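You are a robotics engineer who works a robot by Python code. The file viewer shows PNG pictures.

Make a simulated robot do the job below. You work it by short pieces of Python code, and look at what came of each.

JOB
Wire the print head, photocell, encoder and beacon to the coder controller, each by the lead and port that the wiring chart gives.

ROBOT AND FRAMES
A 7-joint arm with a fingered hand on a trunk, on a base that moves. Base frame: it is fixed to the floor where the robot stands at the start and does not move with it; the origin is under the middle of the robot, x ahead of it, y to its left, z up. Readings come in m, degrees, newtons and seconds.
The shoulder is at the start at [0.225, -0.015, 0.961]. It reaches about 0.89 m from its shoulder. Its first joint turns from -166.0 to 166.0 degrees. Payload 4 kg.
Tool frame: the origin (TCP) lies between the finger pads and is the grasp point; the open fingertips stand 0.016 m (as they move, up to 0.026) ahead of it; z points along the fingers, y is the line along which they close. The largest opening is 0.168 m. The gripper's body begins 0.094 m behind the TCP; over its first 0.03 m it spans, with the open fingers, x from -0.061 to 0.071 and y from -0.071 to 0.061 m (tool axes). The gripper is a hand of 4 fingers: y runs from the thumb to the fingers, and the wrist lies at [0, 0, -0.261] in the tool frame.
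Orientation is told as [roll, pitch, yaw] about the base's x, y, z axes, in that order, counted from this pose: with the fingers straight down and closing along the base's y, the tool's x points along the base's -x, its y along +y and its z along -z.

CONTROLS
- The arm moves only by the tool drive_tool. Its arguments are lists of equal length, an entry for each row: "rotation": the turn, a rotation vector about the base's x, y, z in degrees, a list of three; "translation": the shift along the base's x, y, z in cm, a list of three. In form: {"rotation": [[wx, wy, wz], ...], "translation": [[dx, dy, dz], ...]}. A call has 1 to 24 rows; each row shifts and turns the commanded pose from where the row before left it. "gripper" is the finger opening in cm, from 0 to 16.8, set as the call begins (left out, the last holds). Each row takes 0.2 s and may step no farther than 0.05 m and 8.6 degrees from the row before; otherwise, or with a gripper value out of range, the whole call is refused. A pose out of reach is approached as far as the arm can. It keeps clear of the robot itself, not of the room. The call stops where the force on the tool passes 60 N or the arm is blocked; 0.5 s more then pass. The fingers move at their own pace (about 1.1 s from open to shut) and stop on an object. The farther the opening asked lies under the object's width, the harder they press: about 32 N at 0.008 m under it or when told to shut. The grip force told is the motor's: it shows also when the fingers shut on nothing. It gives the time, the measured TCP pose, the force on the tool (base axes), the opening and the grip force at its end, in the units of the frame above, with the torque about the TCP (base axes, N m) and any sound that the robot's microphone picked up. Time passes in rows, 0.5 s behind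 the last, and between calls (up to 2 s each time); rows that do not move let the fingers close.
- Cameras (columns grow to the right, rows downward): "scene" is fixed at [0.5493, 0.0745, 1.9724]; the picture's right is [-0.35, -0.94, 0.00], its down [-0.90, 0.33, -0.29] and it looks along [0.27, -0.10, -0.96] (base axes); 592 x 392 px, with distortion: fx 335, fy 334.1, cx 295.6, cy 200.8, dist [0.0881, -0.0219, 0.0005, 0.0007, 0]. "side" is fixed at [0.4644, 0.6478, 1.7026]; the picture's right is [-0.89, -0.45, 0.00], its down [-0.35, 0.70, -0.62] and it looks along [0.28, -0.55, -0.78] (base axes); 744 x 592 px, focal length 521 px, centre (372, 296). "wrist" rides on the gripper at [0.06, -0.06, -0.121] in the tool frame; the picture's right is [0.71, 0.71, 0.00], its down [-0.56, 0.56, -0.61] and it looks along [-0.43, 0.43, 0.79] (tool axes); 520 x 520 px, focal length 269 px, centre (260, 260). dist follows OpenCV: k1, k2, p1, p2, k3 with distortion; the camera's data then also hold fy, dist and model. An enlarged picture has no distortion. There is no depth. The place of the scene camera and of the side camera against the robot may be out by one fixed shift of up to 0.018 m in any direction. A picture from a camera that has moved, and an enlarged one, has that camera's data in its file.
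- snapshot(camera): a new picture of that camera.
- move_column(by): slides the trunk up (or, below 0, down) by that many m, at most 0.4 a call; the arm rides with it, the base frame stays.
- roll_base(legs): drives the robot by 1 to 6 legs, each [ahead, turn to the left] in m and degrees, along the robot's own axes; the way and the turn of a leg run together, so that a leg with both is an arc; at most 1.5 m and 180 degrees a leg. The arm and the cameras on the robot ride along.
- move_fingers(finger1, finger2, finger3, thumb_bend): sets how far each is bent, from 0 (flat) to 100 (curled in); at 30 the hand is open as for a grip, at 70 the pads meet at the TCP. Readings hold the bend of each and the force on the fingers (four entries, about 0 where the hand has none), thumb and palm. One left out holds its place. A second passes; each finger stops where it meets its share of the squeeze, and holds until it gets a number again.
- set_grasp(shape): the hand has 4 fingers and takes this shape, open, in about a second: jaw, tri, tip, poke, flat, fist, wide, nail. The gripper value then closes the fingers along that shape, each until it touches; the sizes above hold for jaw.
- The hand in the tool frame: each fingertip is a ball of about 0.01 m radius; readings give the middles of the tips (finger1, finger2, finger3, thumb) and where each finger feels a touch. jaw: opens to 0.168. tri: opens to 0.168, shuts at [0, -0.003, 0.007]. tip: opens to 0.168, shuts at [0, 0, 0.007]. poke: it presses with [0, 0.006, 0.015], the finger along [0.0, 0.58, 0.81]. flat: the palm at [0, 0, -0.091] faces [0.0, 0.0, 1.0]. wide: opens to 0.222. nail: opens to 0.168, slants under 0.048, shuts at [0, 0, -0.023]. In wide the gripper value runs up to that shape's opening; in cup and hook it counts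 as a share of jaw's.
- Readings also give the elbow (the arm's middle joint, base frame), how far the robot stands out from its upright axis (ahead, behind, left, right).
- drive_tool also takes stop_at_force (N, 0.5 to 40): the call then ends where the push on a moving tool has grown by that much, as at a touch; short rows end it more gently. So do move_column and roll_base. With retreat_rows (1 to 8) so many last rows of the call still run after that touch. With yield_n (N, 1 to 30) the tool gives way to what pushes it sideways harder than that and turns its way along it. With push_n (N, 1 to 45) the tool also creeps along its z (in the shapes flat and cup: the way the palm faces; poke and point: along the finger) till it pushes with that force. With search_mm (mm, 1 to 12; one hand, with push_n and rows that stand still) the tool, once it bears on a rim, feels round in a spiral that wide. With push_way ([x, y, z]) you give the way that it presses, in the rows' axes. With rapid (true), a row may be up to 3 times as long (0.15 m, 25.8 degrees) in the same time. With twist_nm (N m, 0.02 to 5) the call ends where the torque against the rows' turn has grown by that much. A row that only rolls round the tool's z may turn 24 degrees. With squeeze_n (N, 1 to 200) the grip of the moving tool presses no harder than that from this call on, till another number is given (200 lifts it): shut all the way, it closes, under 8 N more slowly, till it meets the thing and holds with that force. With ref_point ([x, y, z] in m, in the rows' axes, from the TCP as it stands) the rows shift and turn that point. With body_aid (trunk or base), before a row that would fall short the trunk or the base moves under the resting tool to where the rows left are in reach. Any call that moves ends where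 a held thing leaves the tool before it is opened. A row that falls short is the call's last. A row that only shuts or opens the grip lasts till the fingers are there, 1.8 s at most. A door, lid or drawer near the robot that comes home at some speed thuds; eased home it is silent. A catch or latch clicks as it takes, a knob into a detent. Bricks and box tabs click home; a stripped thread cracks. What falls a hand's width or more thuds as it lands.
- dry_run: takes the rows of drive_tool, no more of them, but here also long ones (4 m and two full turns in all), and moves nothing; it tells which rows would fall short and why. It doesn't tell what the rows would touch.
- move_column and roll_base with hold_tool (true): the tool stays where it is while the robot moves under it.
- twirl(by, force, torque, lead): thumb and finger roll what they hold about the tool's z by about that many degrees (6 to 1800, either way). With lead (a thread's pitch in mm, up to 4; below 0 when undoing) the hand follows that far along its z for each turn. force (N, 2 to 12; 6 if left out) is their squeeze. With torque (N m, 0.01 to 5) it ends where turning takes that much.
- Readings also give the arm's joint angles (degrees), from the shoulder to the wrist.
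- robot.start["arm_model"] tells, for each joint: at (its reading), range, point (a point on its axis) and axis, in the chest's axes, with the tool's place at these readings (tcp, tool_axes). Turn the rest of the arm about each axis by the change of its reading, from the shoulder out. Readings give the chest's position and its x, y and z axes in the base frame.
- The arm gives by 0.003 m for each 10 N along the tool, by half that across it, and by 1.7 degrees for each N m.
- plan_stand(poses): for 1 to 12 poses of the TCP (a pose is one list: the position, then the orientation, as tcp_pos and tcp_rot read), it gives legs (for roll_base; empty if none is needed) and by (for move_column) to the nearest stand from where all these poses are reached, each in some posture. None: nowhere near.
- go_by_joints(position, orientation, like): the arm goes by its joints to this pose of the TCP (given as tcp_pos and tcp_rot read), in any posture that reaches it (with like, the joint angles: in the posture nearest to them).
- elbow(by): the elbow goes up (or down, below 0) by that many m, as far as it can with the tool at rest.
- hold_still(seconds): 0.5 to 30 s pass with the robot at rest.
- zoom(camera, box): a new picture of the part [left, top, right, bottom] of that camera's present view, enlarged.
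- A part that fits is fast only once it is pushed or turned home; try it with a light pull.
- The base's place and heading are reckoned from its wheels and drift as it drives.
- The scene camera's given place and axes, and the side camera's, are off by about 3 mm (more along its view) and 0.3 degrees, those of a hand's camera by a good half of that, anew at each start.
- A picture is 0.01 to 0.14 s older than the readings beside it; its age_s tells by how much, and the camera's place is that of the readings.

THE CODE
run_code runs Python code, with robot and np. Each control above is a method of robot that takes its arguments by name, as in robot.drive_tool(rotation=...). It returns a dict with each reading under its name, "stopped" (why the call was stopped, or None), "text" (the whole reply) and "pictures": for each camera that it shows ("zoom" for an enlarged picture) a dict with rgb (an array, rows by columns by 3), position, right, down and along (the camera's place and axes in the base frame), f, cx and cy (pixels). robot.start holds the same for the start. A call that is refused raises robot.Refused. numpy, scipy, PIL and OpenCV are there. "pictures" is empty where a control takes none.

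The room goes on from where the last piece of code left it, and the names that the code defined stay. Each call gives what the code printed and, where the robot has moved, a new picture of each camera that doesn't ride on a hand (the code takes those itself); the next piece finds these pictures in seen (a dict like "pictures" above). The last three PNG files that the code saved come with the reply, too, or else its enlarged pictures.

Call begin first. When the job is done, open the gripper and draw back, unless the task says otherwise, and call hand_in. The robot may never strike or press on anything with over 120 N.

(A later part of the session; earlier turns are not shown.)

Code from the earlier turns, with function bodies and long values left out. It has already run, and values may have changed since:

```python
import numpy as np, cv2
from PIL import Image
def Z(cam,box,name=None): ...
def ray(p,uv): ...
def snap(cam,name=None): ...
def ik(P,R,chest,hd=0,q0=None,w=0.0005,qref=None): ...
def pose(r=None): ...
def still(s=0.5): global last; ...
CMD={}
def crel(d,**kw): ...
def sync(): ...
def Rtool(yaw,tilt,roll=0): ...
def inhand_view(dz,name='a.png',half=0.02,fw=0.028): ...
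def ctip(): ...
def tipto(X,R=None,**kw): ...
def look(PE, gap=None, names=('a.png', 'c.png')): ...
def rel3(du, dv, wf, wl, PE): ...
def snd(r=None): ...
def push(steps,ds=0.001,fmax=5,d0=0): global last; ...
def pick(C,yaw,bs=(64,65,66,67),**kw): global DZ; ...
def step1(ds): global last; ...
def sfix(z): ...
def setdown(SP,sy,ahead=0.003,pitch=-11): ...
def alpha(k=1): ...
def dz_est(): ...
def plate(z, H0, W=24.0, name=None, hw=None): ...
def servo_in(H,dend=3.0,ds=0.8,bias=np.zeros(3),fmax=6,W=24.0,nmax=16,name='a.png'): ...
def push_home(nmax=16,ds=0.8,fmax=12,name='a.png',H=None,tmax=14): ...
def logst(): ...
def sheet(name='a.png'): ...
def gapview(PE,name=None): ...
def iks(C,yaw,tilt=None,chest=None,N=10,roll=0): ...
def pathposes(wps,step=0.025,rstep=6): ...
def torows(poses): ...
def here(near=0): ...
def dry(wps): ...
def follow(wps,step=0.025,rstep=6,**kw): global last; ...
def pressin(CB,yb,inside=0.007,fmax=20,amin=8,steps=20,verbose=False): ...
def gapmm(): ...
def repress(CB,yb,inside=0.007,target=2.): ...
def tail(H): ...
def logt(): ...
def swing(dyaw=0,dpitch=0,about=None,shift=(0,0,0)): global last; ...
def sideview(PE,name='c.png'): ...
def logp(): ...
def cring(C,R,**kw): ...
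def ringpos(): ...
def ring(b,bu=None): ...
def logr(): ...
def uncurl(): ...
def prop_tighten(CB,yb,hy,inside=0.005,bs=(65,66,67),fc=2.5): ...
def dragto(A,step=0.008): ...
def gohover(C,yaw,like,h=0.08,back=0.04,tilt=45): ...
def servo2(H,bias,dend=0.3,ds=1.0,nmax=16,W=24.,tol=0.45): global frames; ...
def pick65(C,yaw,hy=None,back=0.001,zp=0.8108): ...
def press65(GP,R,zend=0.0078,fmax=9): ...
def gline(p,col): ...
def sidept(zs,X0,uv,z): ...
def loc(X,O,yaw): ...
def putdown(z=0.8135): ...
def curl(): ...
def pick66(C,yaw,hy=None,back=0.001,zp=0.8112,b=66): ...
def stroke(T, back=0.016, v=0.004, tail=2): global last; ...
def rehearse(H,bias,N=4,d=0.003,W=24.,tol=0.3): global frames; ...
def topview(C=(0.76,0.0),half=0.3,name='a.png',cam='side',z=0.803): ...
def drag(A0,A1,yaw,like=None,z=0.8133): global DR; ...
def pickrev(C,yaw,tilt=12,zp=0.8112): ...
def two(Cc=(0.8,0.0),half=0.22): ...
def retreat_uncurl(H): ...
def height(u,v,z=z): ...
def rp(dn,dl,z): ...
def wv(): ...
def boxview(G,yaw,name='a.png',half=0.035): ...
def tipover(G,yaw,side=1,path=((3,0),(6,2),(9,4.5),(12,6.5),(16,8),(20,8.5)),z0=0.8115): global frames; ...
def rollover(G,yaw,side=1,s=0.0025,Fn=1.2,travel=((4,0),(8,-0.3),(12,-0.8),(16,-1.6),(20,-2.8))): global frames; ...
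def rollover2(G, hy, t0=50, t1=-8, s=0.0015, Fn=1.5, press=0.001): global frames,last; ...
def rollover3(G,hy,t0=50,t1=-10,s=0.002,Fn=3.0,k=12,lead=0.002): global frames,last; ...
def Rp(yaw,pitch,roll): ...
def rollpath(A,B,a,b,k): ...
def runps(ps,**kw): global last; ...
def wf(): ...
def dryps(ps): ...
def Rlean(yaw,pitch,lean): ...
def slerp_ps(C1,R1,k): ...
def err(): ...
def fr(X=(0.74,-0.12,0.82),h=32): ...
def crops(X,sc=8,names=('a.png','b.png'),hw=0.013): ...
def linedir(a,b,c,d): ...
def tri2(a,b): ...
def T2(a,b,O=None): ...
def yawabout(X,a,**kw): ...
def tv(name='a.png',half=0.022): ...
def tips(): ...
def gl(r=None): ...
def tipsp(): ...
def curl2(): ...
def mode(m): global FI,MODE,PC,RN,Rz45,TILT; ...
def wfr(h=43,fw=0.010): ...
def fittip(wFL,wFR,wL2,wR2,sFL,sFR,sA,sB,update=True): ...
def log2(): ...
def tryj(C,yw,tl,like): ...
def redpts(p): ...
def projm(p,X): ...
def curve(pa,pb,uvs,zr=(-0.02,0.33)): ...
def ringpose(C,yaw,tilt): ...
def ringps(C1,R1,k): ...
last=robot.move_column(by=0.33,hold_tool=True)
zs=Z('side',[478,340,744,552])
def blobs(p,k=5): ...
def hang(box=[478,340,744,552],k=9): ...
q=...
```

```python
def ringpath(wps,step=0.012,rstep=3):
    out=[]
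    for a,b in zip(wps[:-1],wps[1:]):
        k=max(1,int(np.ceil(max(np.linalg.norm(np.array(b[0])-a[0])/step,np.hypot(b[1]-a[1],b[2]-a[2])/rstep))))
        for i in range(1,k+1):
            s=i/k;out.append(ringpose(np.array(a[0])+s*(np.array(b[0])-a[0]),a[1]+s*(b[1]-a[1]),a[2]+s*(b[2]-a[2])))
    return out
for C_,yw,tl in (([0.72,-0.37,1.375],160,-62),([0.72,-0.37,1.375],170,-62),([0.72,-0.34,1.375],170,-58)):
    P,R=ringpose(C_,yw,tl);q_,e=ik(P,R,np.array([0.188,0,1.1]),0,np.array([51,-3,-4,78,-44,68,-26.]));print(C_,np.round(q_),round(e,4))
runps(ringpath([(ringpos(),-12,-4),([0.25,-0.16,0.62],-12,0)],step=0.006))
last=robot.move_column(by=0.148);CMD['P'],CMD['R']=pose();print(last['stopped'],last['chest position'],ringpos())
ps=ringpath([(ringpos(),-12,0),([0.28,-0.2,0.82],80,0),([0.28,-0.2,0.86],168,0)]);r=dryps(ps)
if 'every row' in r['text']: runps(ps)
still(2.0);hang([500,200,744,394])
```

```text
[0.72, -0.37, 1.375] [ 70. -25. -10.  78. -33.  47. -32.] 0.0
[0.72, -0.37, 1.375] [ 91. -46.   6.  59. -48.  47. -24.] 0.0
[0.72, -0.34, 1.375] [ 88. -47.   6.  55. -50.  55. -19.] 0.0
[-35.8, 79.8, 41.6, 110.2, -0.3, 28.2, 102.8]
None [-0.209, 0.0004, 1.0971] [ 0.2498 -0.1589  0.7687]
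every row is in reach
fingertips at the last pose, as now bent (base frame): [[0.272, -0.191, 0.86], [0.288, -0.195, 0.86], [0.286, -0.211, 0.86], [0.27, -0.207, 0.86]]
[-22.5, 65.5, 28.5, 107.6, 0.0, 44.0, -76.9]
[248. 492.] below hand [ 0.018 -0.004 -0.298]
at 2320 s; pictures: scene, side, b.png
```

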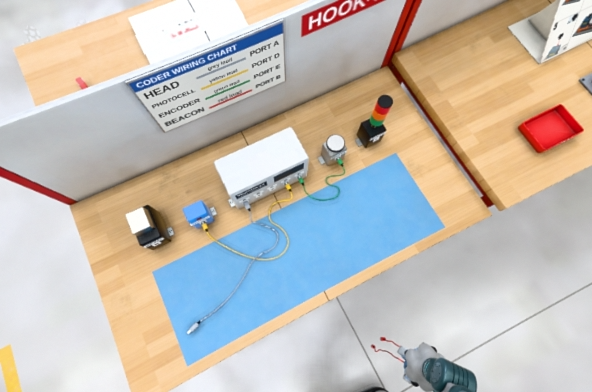

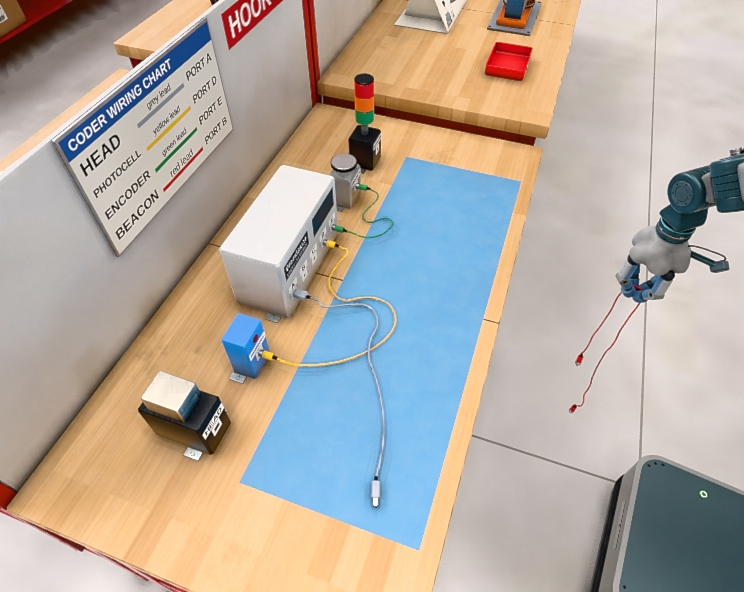

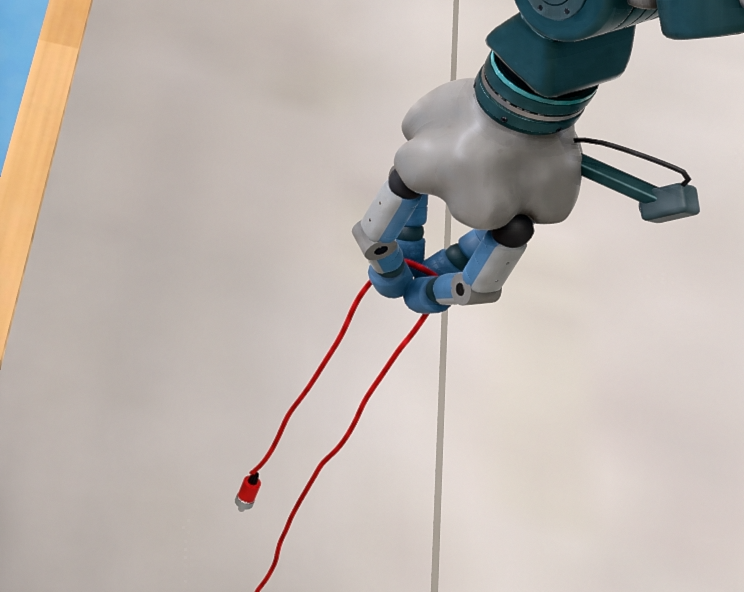

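```python
ps=ringpath([(ringpos(),168,0),([0.30,-0.26,1.1],168,-15),([0.315,-0.32,1.25],163,-38),([0.324,-0.36,1.40],160,-63)],step=0.010,rstep=2);r=dryps(ps)
if 'every row' in r['text']: runps(ps);err()
still(2.0);snap('wrist','c.png');print(last['bend'],ringpos())
hang([480,60,744,270],7)
```

```text
every row is in reach
fingertips at the last pose, as now bent (base frame): [[0.324, -0.351, 1.393], [0.33, -0.354, 1.408], [0.325, -0.37, 1.408], [0.318, -0.367, 1.394]]
STOP stopped in row 10: the held thing left the tool; the commanded pose is now the measured one
pinch [ 0.3153 -0.3516  1.3691] dP [0. 0. 0.] dR [0. 0. 0.]
[69.0, 69.0, 69.0, 70.0] [ 0.3219 -0.3539  1.3812]
[76. 26.] below hand [ 0.334  0.068 -0.174]
[686.   2.] below hand [ 0.001 -0.    -0.111]
[680.  12.] below hand [ 0.001 -0.    -0.117]
[676.  20.] below hand [ 0.001 -0.    -0.123]
[ 77. 215.] below hand [ 0.307  0.053 -0.319]
[525. 219.] below hand [ 0.024 -0.003 -0.269]
[431. 502.] below hand [-0.011  0.002 -0.518]
at 2339 s; pictures: scene, side, c.png, b.png
```

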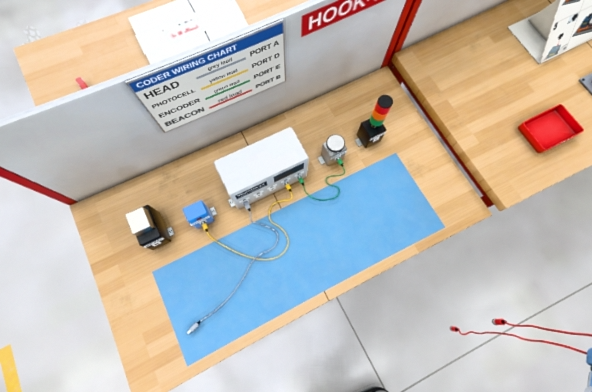

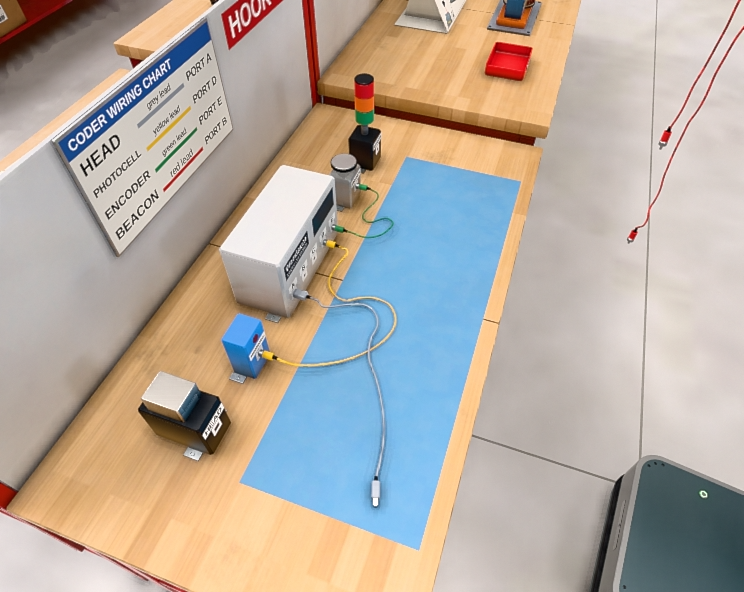

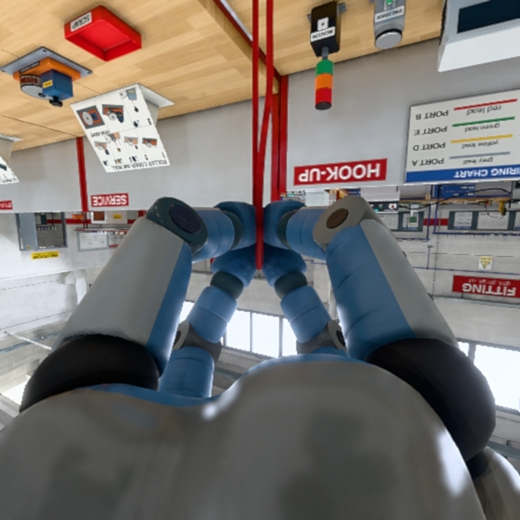

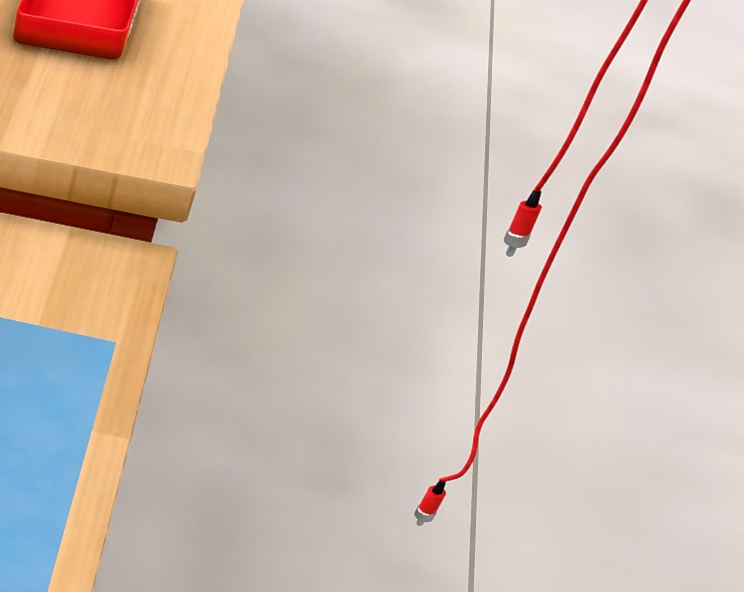

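```python
crel([0,0,0.018],step=0.006);print(ringpos())
last=robot.roll_base(legs=[[0.15,0]]);CMD['P'],CMD['R']=pose();print(last['stopped'],last['robot x, y, heading'],ringpos())
still(1.5);hang([400,20,700,260],7)
```

```text
[ 0.3219 -0.3539  1.3992]
None [-0.0619, 0.0033, -0.9] [ 0.4674 -0.3564  1.4013]
[280.   8.] below hand [ 0.201  0.043 -0.126]
[269. 102.] below hand [ 0.195  0.04  -0.195]
[481. 204.] below hand [ 0.024  0.001 -0.256]
[471. 226.] below hand [ 0.026  0.001 -0.274]
[168. 267.] below hand [ 0.245  0.065 -0.34 ]
[435. 482.] below hand [-0.024  0.    -0.527]
at 2346 s; pictures: scene, side, b.png
```

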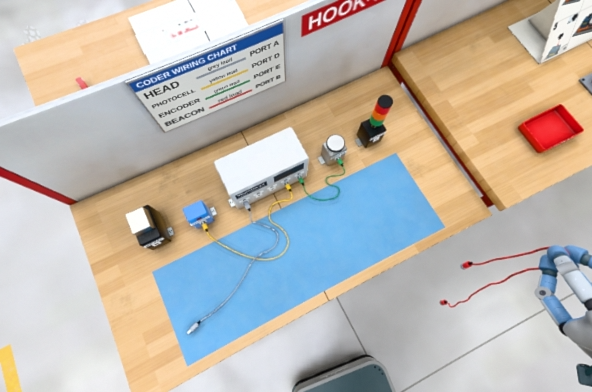

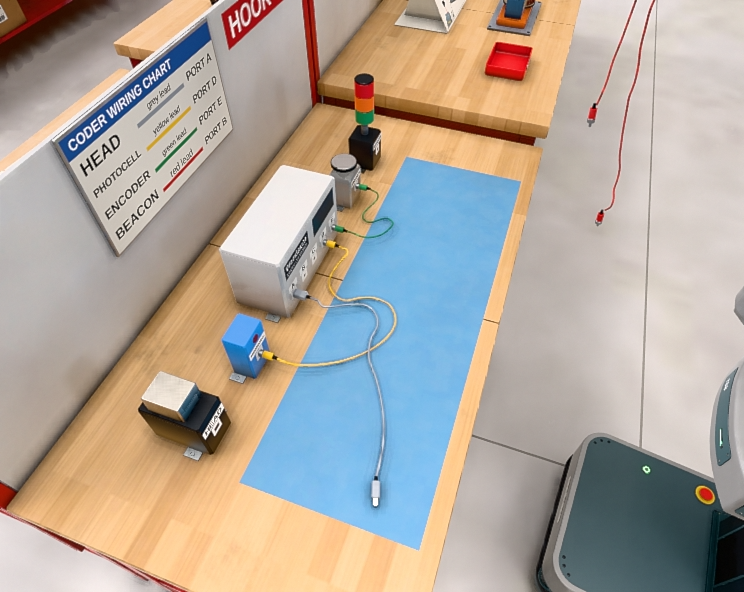

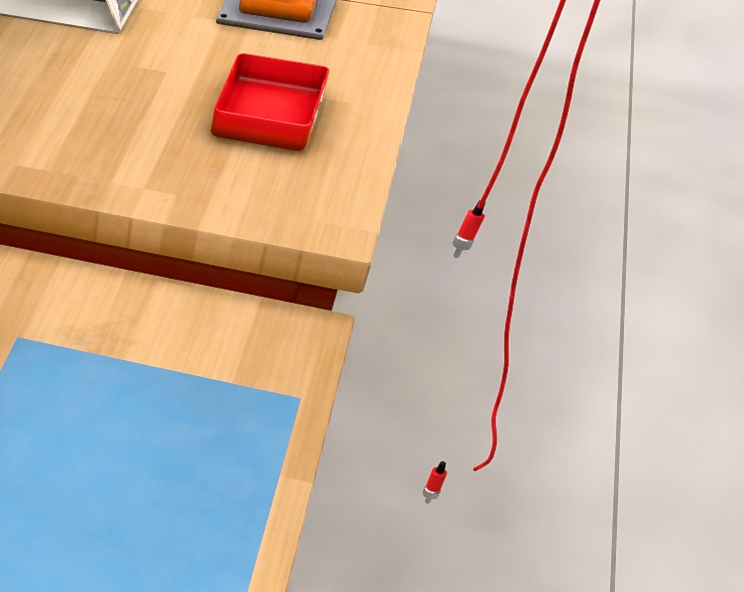

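```python
still(3.0)
last=robot.roll_base(legs=[[0.247,0.5]]);CMD['P'],CMD['R']=pose();print(last['stopped'],last['robot x, y, heading'],ringpos())
for i in range(4):
    still(3.1);zs=Z('side',[380,40,640,246]);print([np.round(c).tolist() for c in blobs(zs,7)])
Image.fromarray(zs['rgb']).save('b.png');snap('wrist','c.png')
```

```text
None [0.1887, -0.0015, 0.1] [ 0.7179 -0.3521  1.4009]
[[367.0, 62.0], [266.0, 126.0], [223.0, 249.0], [309.0, 419.0]]
[[368.0, 62.0], [248.0, 124.0], [223.0, 249.0], [217.0, 398.0]]
[[368.0, 62.0], [251.0, 124.0], [224.0, 249.0], [249.0, 406.0]]
[[368.0, 62.0], [253.0, 124.0], [224.0, 249.0], [240.0, 406.0]]
at 2368 s; pictures: scene, side, b.png, c.png
```

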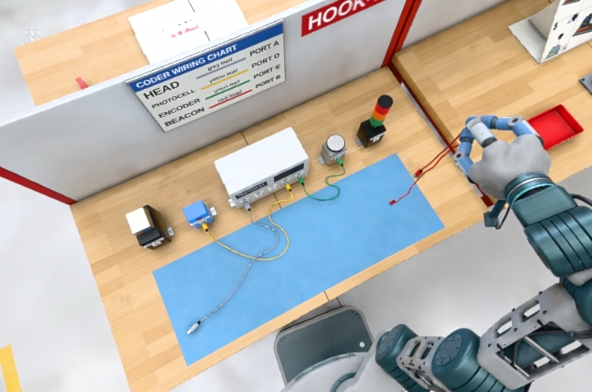

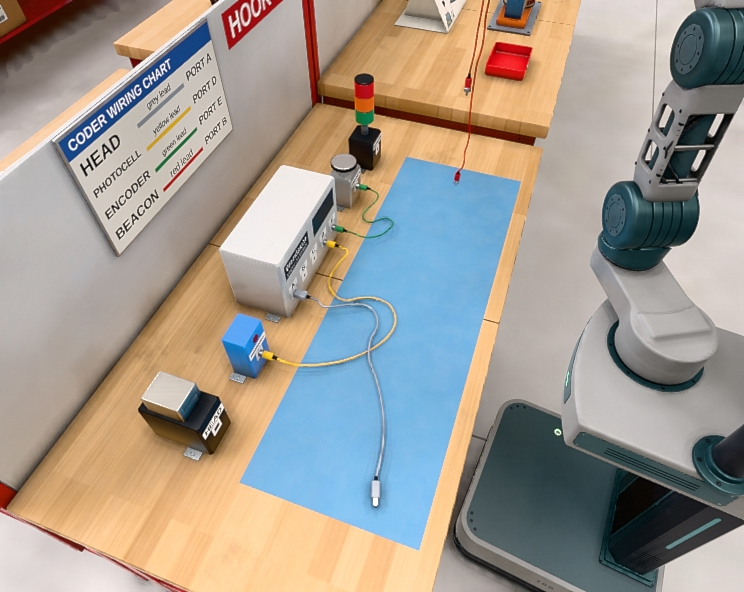

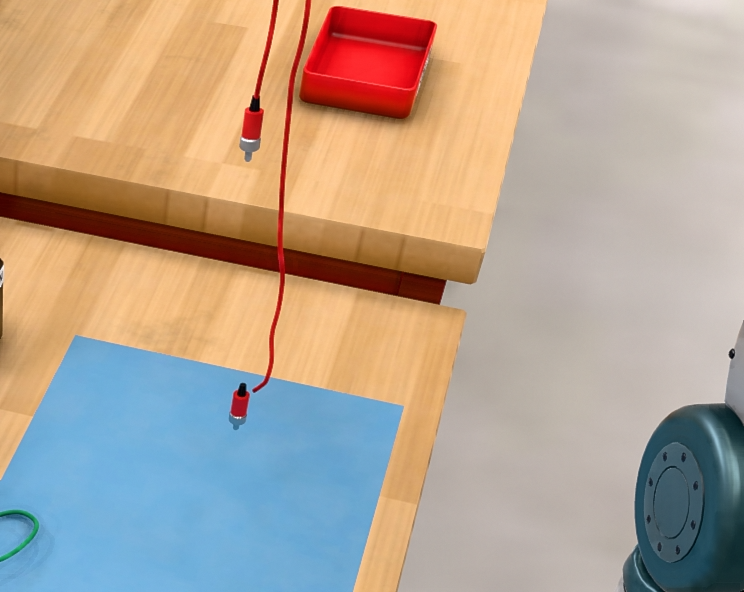

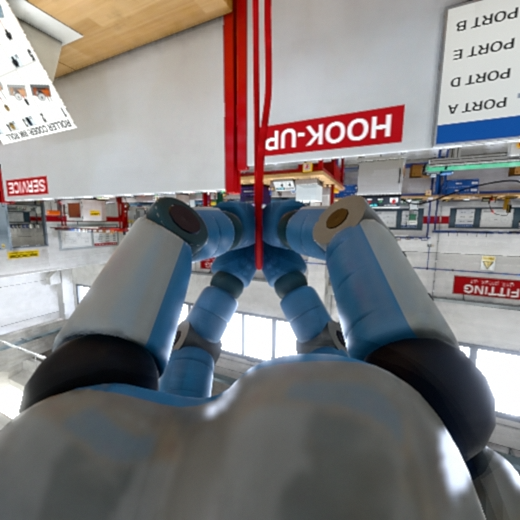

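```python
def runall(ps):
    global last
    i=0
    while i<len(ps):
        ro,tr=torows(ps[i:i+24]);last=robot.drive_tool(rotation=ro,translation=tr)
        if last['stopped']:
            print('STOP',last['stopped']);CMD['P'],CMD['R']=pose()
            if 'held thing' not in last['stopped']: return False
            i+=int(last['stopped'].split('row ')[1].split(':')[0]);continue
        CMD['P'],CMD['R']=ps[i:i+24][-1];i+=24
    print(last['joint angles']);return True
wps=[(ringpos(),160,-61),([0.735,-0.395,1.365],160,-61),([0.738,-0.37,1.32],163,-55),([0.75,-0.17,1.11],173,-28)]
ps=ringpath(wps,step=0.008,rstep=2);r=dryps(ps)
if 'every row' in r['text']: runall(ps)
topview((0.72,-0.2),0.3,name='a.png')
```

```text
every row is in reach
fingertips at the last pose, as now bent (base frame): [[0.745, -0.16, 1.105], [0.759, -0.163, 1.113], [0.758, -0.179, 1.113], [0.743, -0.177, 1.106]]
STOP stopped in row 19: the held thing left the tool; the commanded pose is now the measured one
STOP stopped in row 16: the held thing left the tool; the commanded pose is now the measured one
[10.2, 25.7, -15.6, 116.0, -21.6, 52.3, -53.4]
at 2382 s; pictures: scene, side, a.png
```

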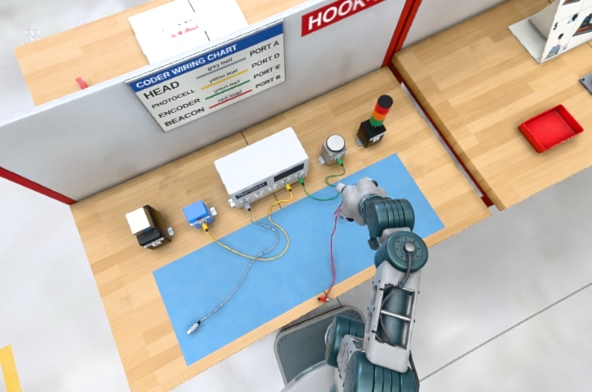

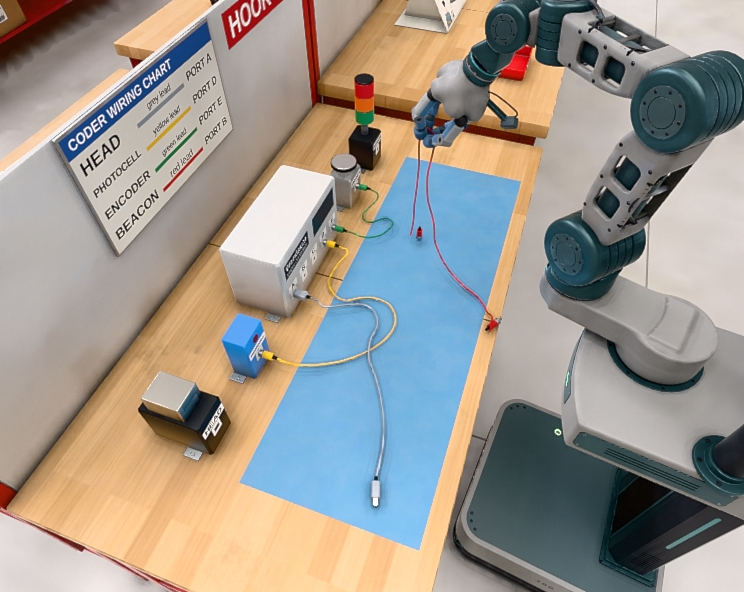

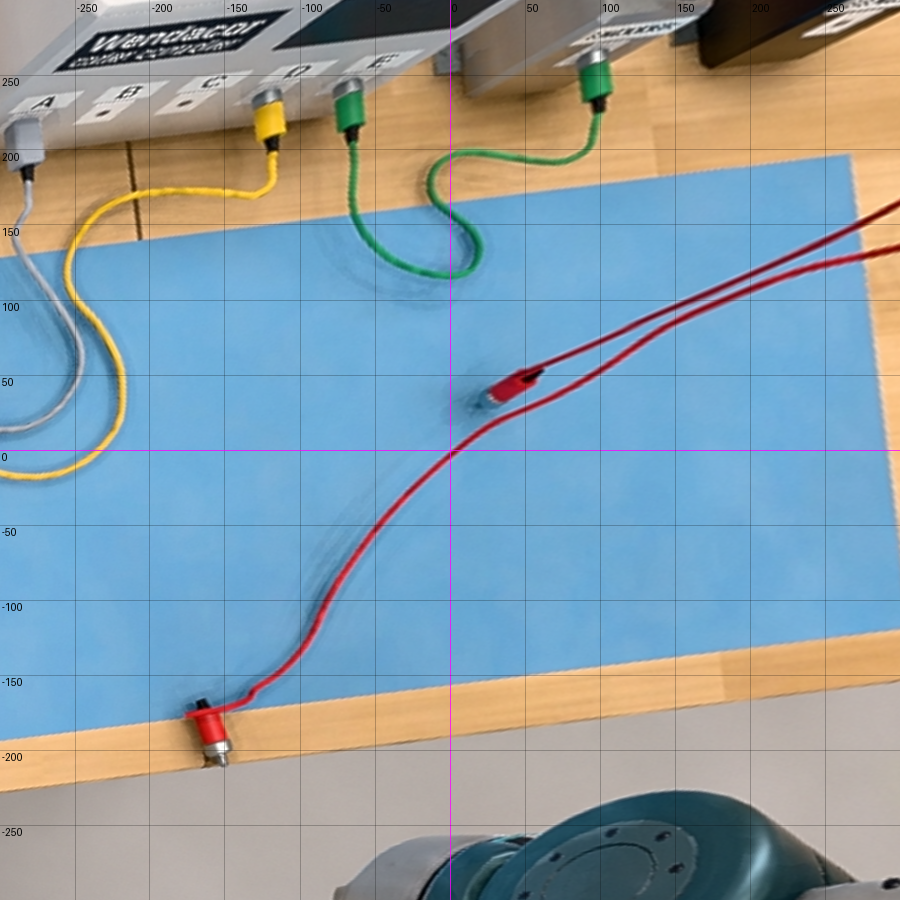

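```python
frames=[]
for i in range(8):
    zs=Z('side',[400,200,560,370]);frames.append(cv2.resize(zs['rgb'],(350,372),interpolation=cv2.INTER_AREA));still(0.5)
sheet('a.png');print(snd())
```

```text
[]
at 2390 s; pictures: scene, side, a.png
```

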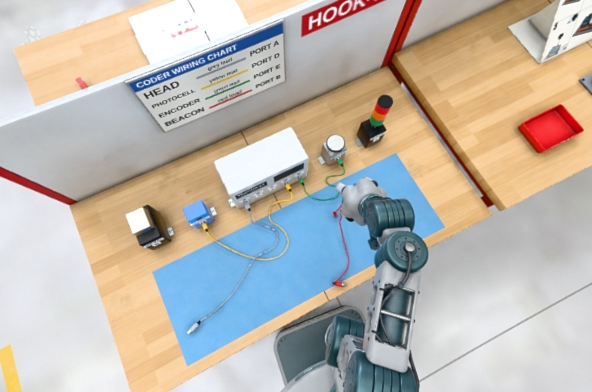

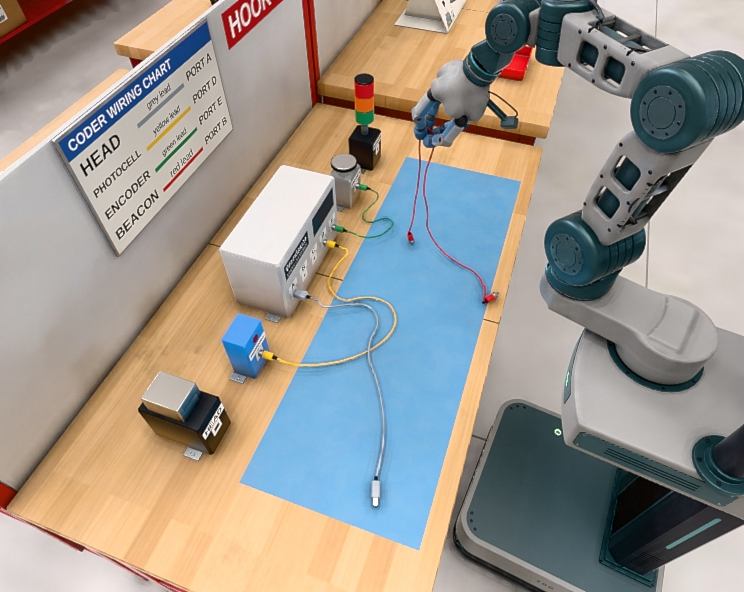

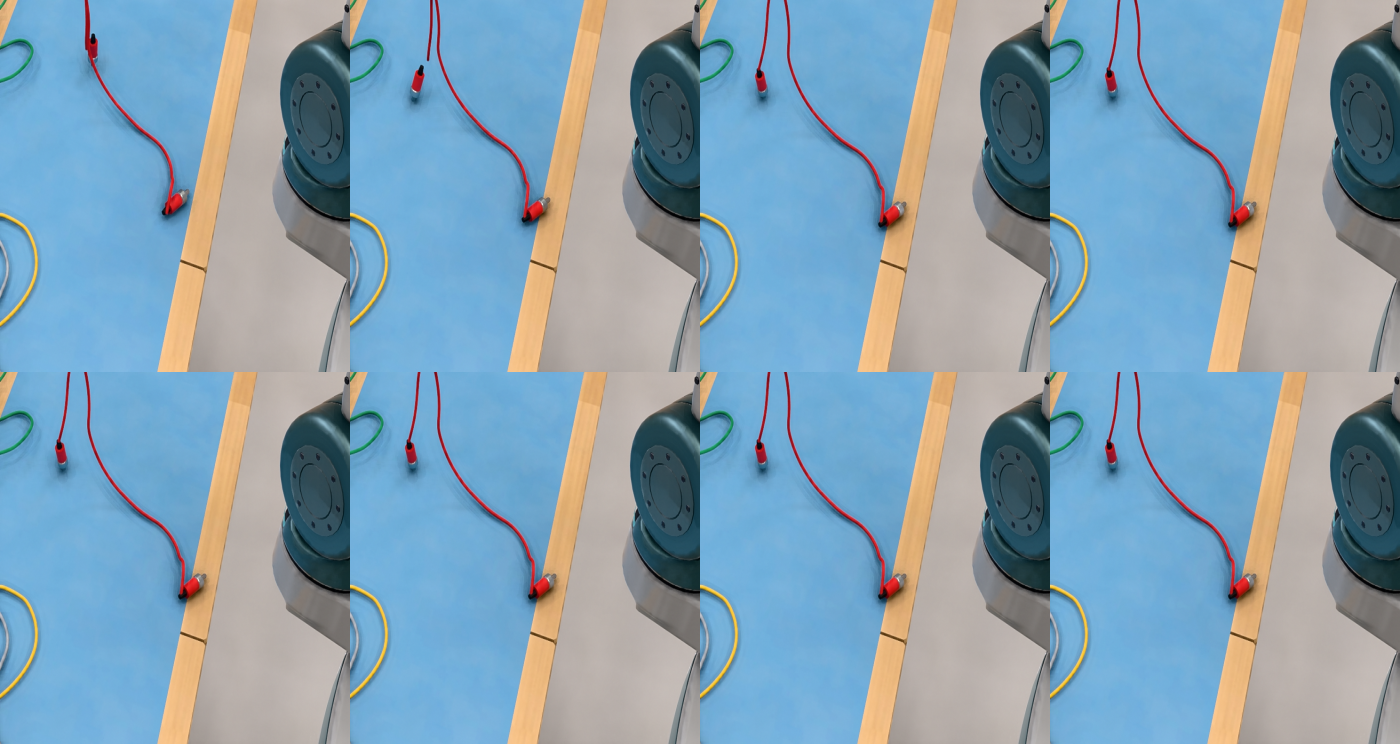

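```python
wps=[(ringpos(),173,-28),([0.72,-0.10,1.22],178,-42),([0.67,-0.05,1.365],182,-58),([0.665,0.11,1.365],190,-58)]
ps=ringpath(wps,step=0.008,rstep=2);r=dryps(ps)
if 'every row' in r['text']: runall(ps)
frames=[]
for i in range(4):
    still(2.0);zs=Z('side',[330,60,530,400]);frames.append(cv2.resize(zs['rgb'],(350,595),interpolation=cv2.INTER_AREA))
sheet('a.png');print(zs['rgb'].shape)
```

```text
every row is in reach
fingertips at the last pose, as now bent (base frame): [[0.659, 0.118, 1.358], [0.668, 0.119, 1.372], [0.671, 0.103, 1.373], [0.662, 0.102, 1.359]]
STOP stopped in row 16: the held thing left the tool; the commanded pose is now the measured one
STOP stopped in row 5: the held thing left the tool; the commanded pose is now the measured one
STOP stopped in row 5: the held thing left the tool; the commanded pose is now the measured one
STOP stopped in row 5: the held thing left the tool; the commanded pose is now the measured one
STOP stopped in row 4: the held thing left the tool; the commanded pose is now the measured one
[-4.5, 19.7, -44.0, 93.6, -54.9, 64.6, -6.7]
(592, 744, 3)
at 2414 s; pictures: scene, side, a.png
```

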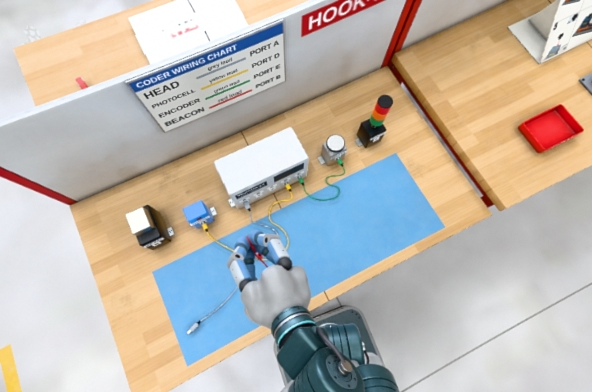

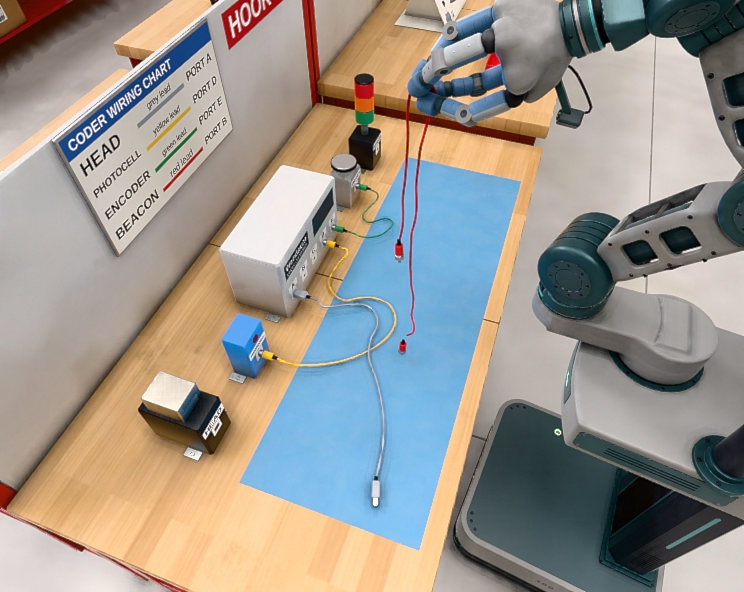

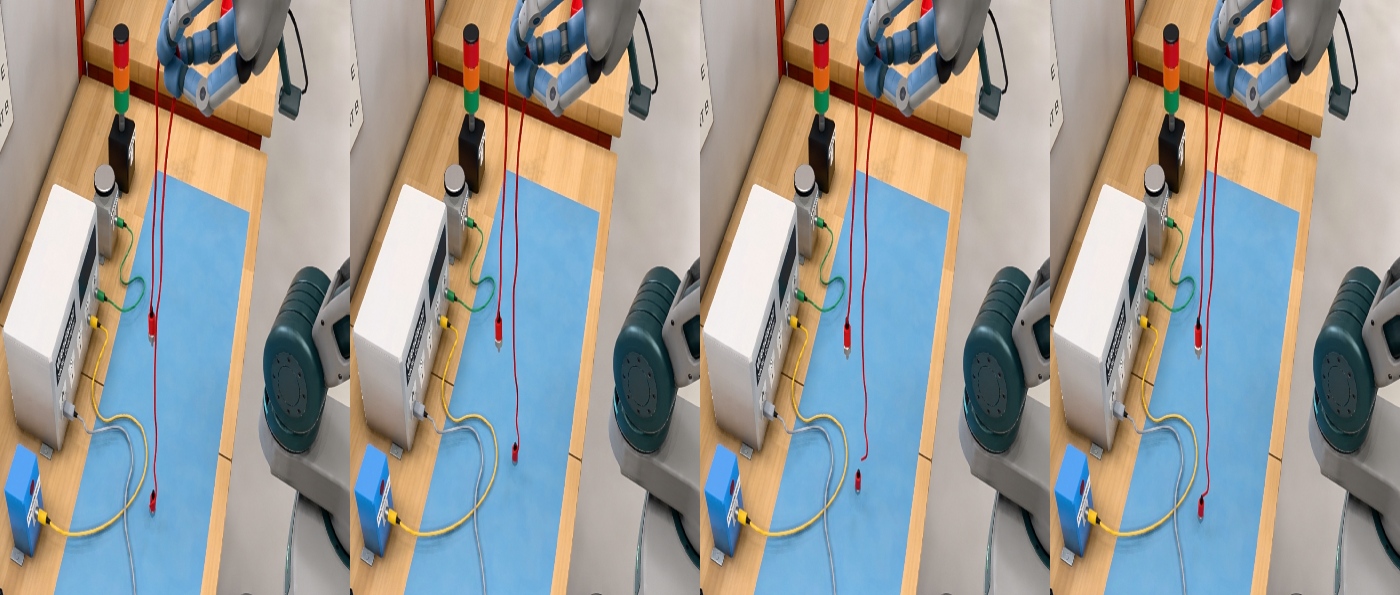

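```python
for i in range(5):
    still(2.6);zs=Z('side',[350,290,450,370]);print([np.round(c).tolist() for c in blobs(zs,19)])
Image.fromarray(zs['rgb']).save('b.png')
wps=[(ringpos(),190,-58),([0.675,0.075,1.345],189,-58),([0.69,-0.01,1.315],186,-56),([0.71,-0.10,1.275],180,-50)]
ps=ringpath(wps,step=0.006,rstep=2);r=dryps(ps)
if 'every row' in r['text']: runall(ps)
frames=[]
for i in range(4):
    zs=Z('side',[350,240,500,360]);frames.append(cv2.resize(zs['rgb'],(372,296),interpolation=cv2.INTER_AREA));still(0.7)
sheet('a.png')
```

```text
[[430.0, 356.0]]
[[404.0, 407.0]]
[[412.0, 393.0]]
[[421.0, 376.0]]
[[425.0, 370.0]]
every row is in reach
fingertips at the last pose, as now bent (base frame): [[0.705, -0.092, 1.27], [0.716, -0.093, 1.282], [0.716, -0.109, 1.283], [0.706, -0.109, 1.271]]
STOP stopped in row 24: the held thing left the tool; the commanded pose is now the measured one
STOP stopped in row 5: the held thing left the tool; the commanded pose is now the measured one
[29.4, 12.2, -36.7, 107.7, -57.1, 52.6, -24.0]
at 2446 s; pictures: scene, side, b.png, a.png
```

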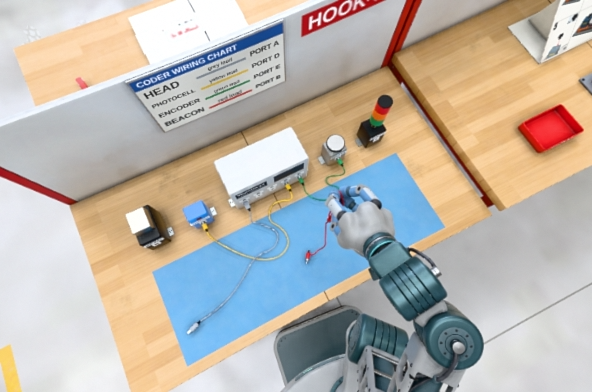

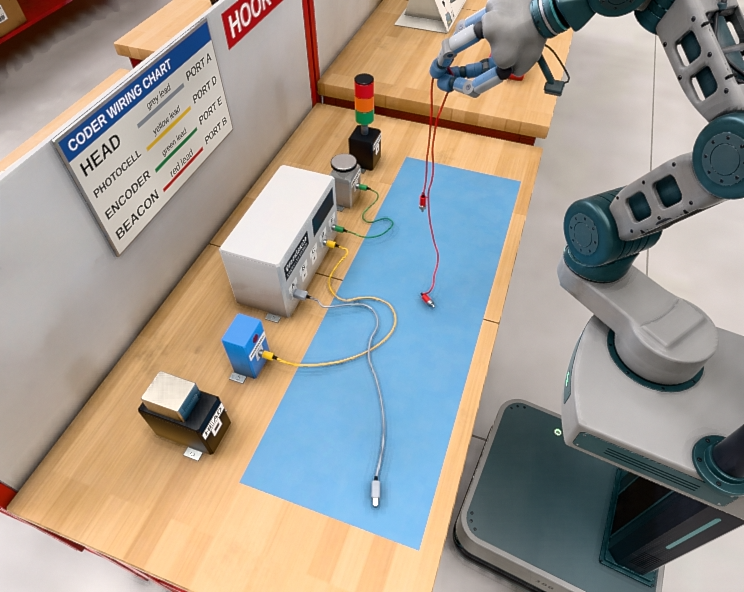

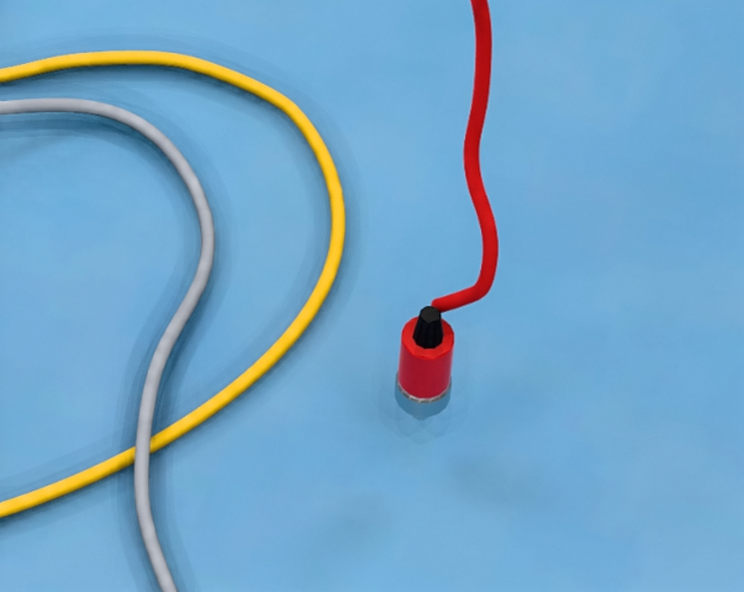

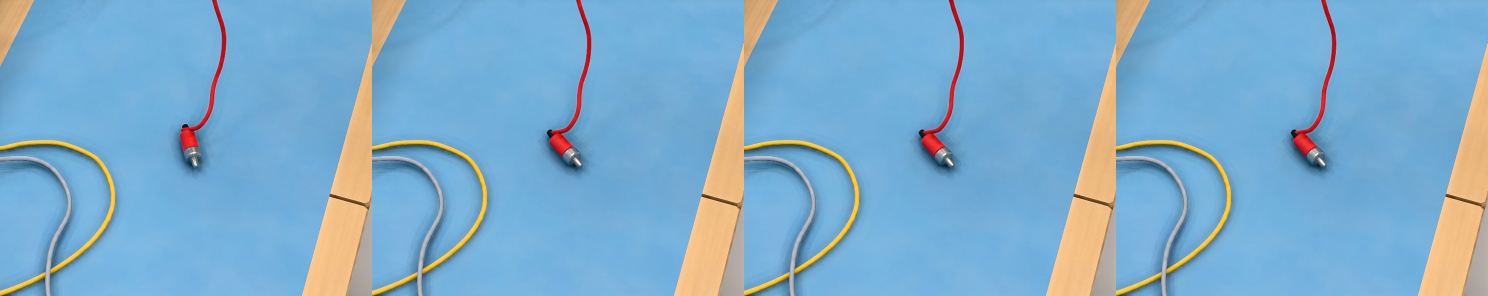

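```python
wps=[(ringpos(),180,-50),([0.735,-0.19,1.17],175,-36),([0.765,-0.245,1.11],172,-30),([0.775,-0.31,1.07],170,-26)]
ps=ringpath(wps,step=0.006,rstep=2);r=dryps(ps)
if 'every row' in r['text']: runall(ps)
frames=[]
for i in range(4):
    zs=Z('side',[330,170,560,354]);frames.append(cv2.resize(zs['rgb'],(372,296),interpolation=cv2.INTER_AREA));still(0.7)
sheet('a.png')
```

```text
every row is in reach
fingertips at the last pose, as now bent (base frame): [[0.768, -0.301, 1.067], [0.783, -0.304, 1.074], [0.78, -0.32, 1.074], [0.766, -0.317, 1.067]]
[24.0, 21.5, 6.0, 101.0, -23.2, 48.9, -60.1]
at 2463 s; pictures: scene, side, a.png
```

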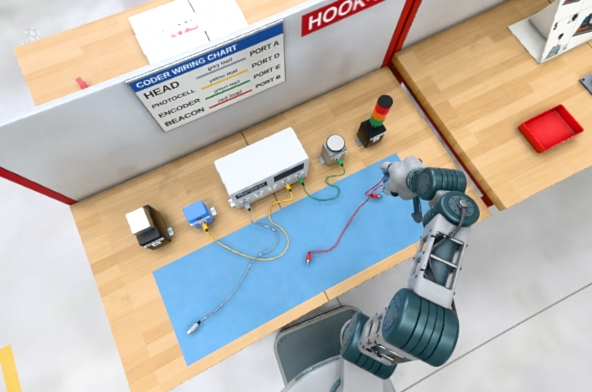

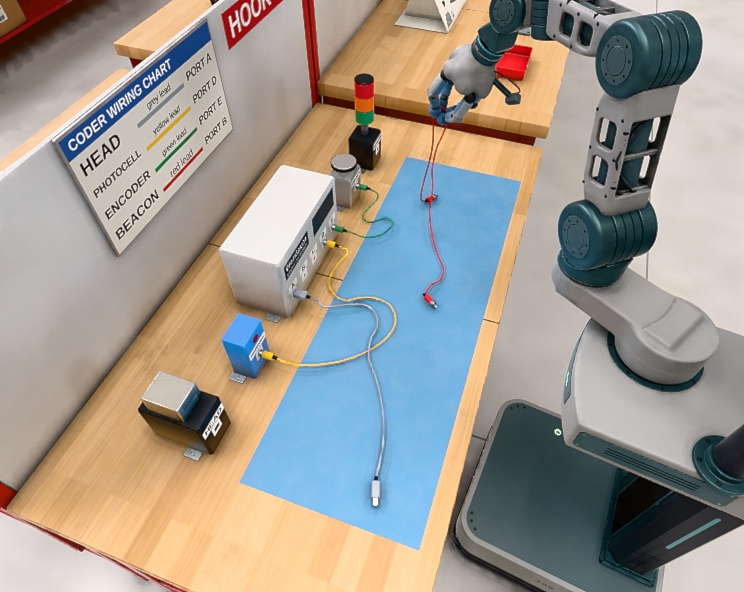

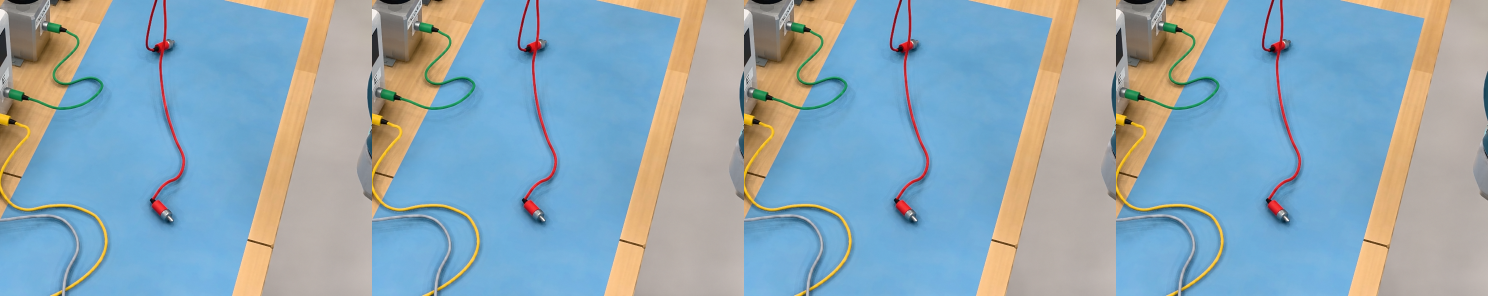

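```python
wps=[(ringpos(),170,-26),([0.775,-0.30,1.13],170,-27),([0.765,-0.21,1.13],172,-27)]
runall(ringpath(wps,step=0.006,rstep=2));still(3.0)
wps=[(ringpos(),172,-27),([0.77,-0.235,1.10],172,-27),([0.80,-0.37,1.093],170,-27),([0.815,-0.43,1.05],168,-25)]
ps=ringpath(wps,step=0.006,rstep=2);r=dryps(ps)
if 'every row' in r['text']: runall(ps)
frames=[]
for i in range(4):
    zs=Z('side',[330,150,560,334]);frames.append(cv2.resize(zs['rgb'],(372,296),interpolation=cv2.INTER_AREA));still(0.7)
sheet('a.png')
```

```text
[17.4, 19.8, -9.1, 105.9, -23.7, 56.5, -51.6]
every row is in reach
fingertips at the last pose, as now bent (base frame): [[0.808, -0.42, 1.045], [0.823, -0.424, 1.052], [0.82, -0.44, 1.053], [0.806, -0.436, 1.046]]
[33.4, 15.5, 31.9, 68.0, -27.8, 56.4, -56.0]
at 2487 s; pictures: scene, side, a.png
```

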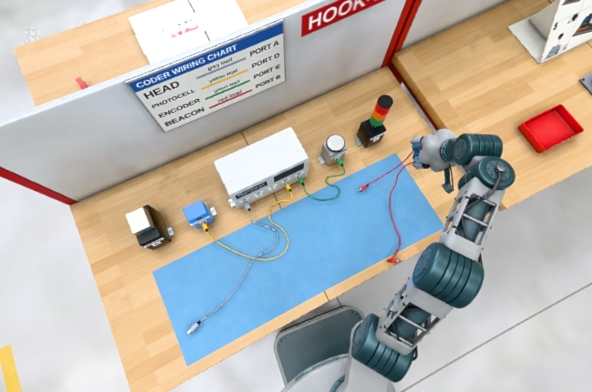

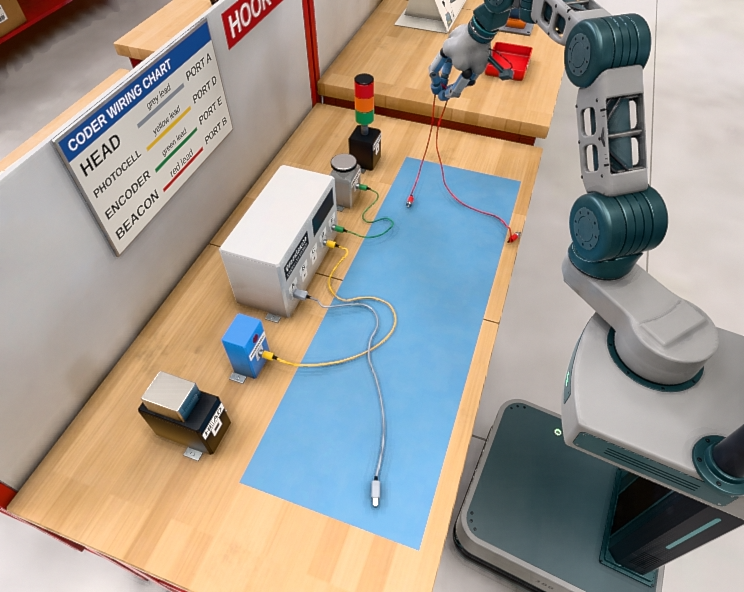

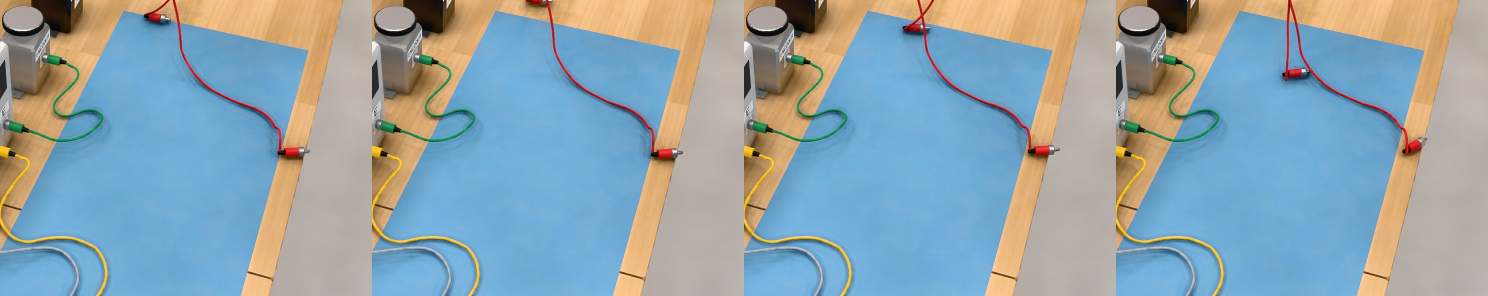

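```python
wps=[(ringpos(),168,-25),([0.78,-0.34,1.18],170,-38),([0.72,-0.24,1.365],172,-60),([0.70,0.02,1.365],186,-58)]
ps=ringpath(wps,step=0.006,rstep=2);r=dryps(ps)
if 'every row' in r['text']: runall(ps)
for i in range(6):
    still(2.6);zs=Z('side',[330,220,480,340]);print([np.round(c).tolist() for c in blobs(zs,15)])
Image.fromarray(zs['rgb']).save('b.png')
```

```text
every row is in reach
fingertips at the last pose, as now bent (base frame): [[0.695, 0.028, 1.357], [0.704, 0.028, 1.37], [0.706, 0.012, 1.371], [0.698, 0.012, 1.357]]
STOP stopped in row 12: the held thing left the tool; the commanded pose is now the measured one
[14.9, 14.7, -37.6, 90.2, -65.4, 57.1, -4.7]
[[336.0, 8.0], [390.0, 377.0]]
[[402.0, 382.0]]
[[403.0, 405.0]]
[[400.0, 413.0]]
[[397.0, 415.0]]
[[395.0, 414.0]]
at 2532 s; pictures: scene, side, b.png
```

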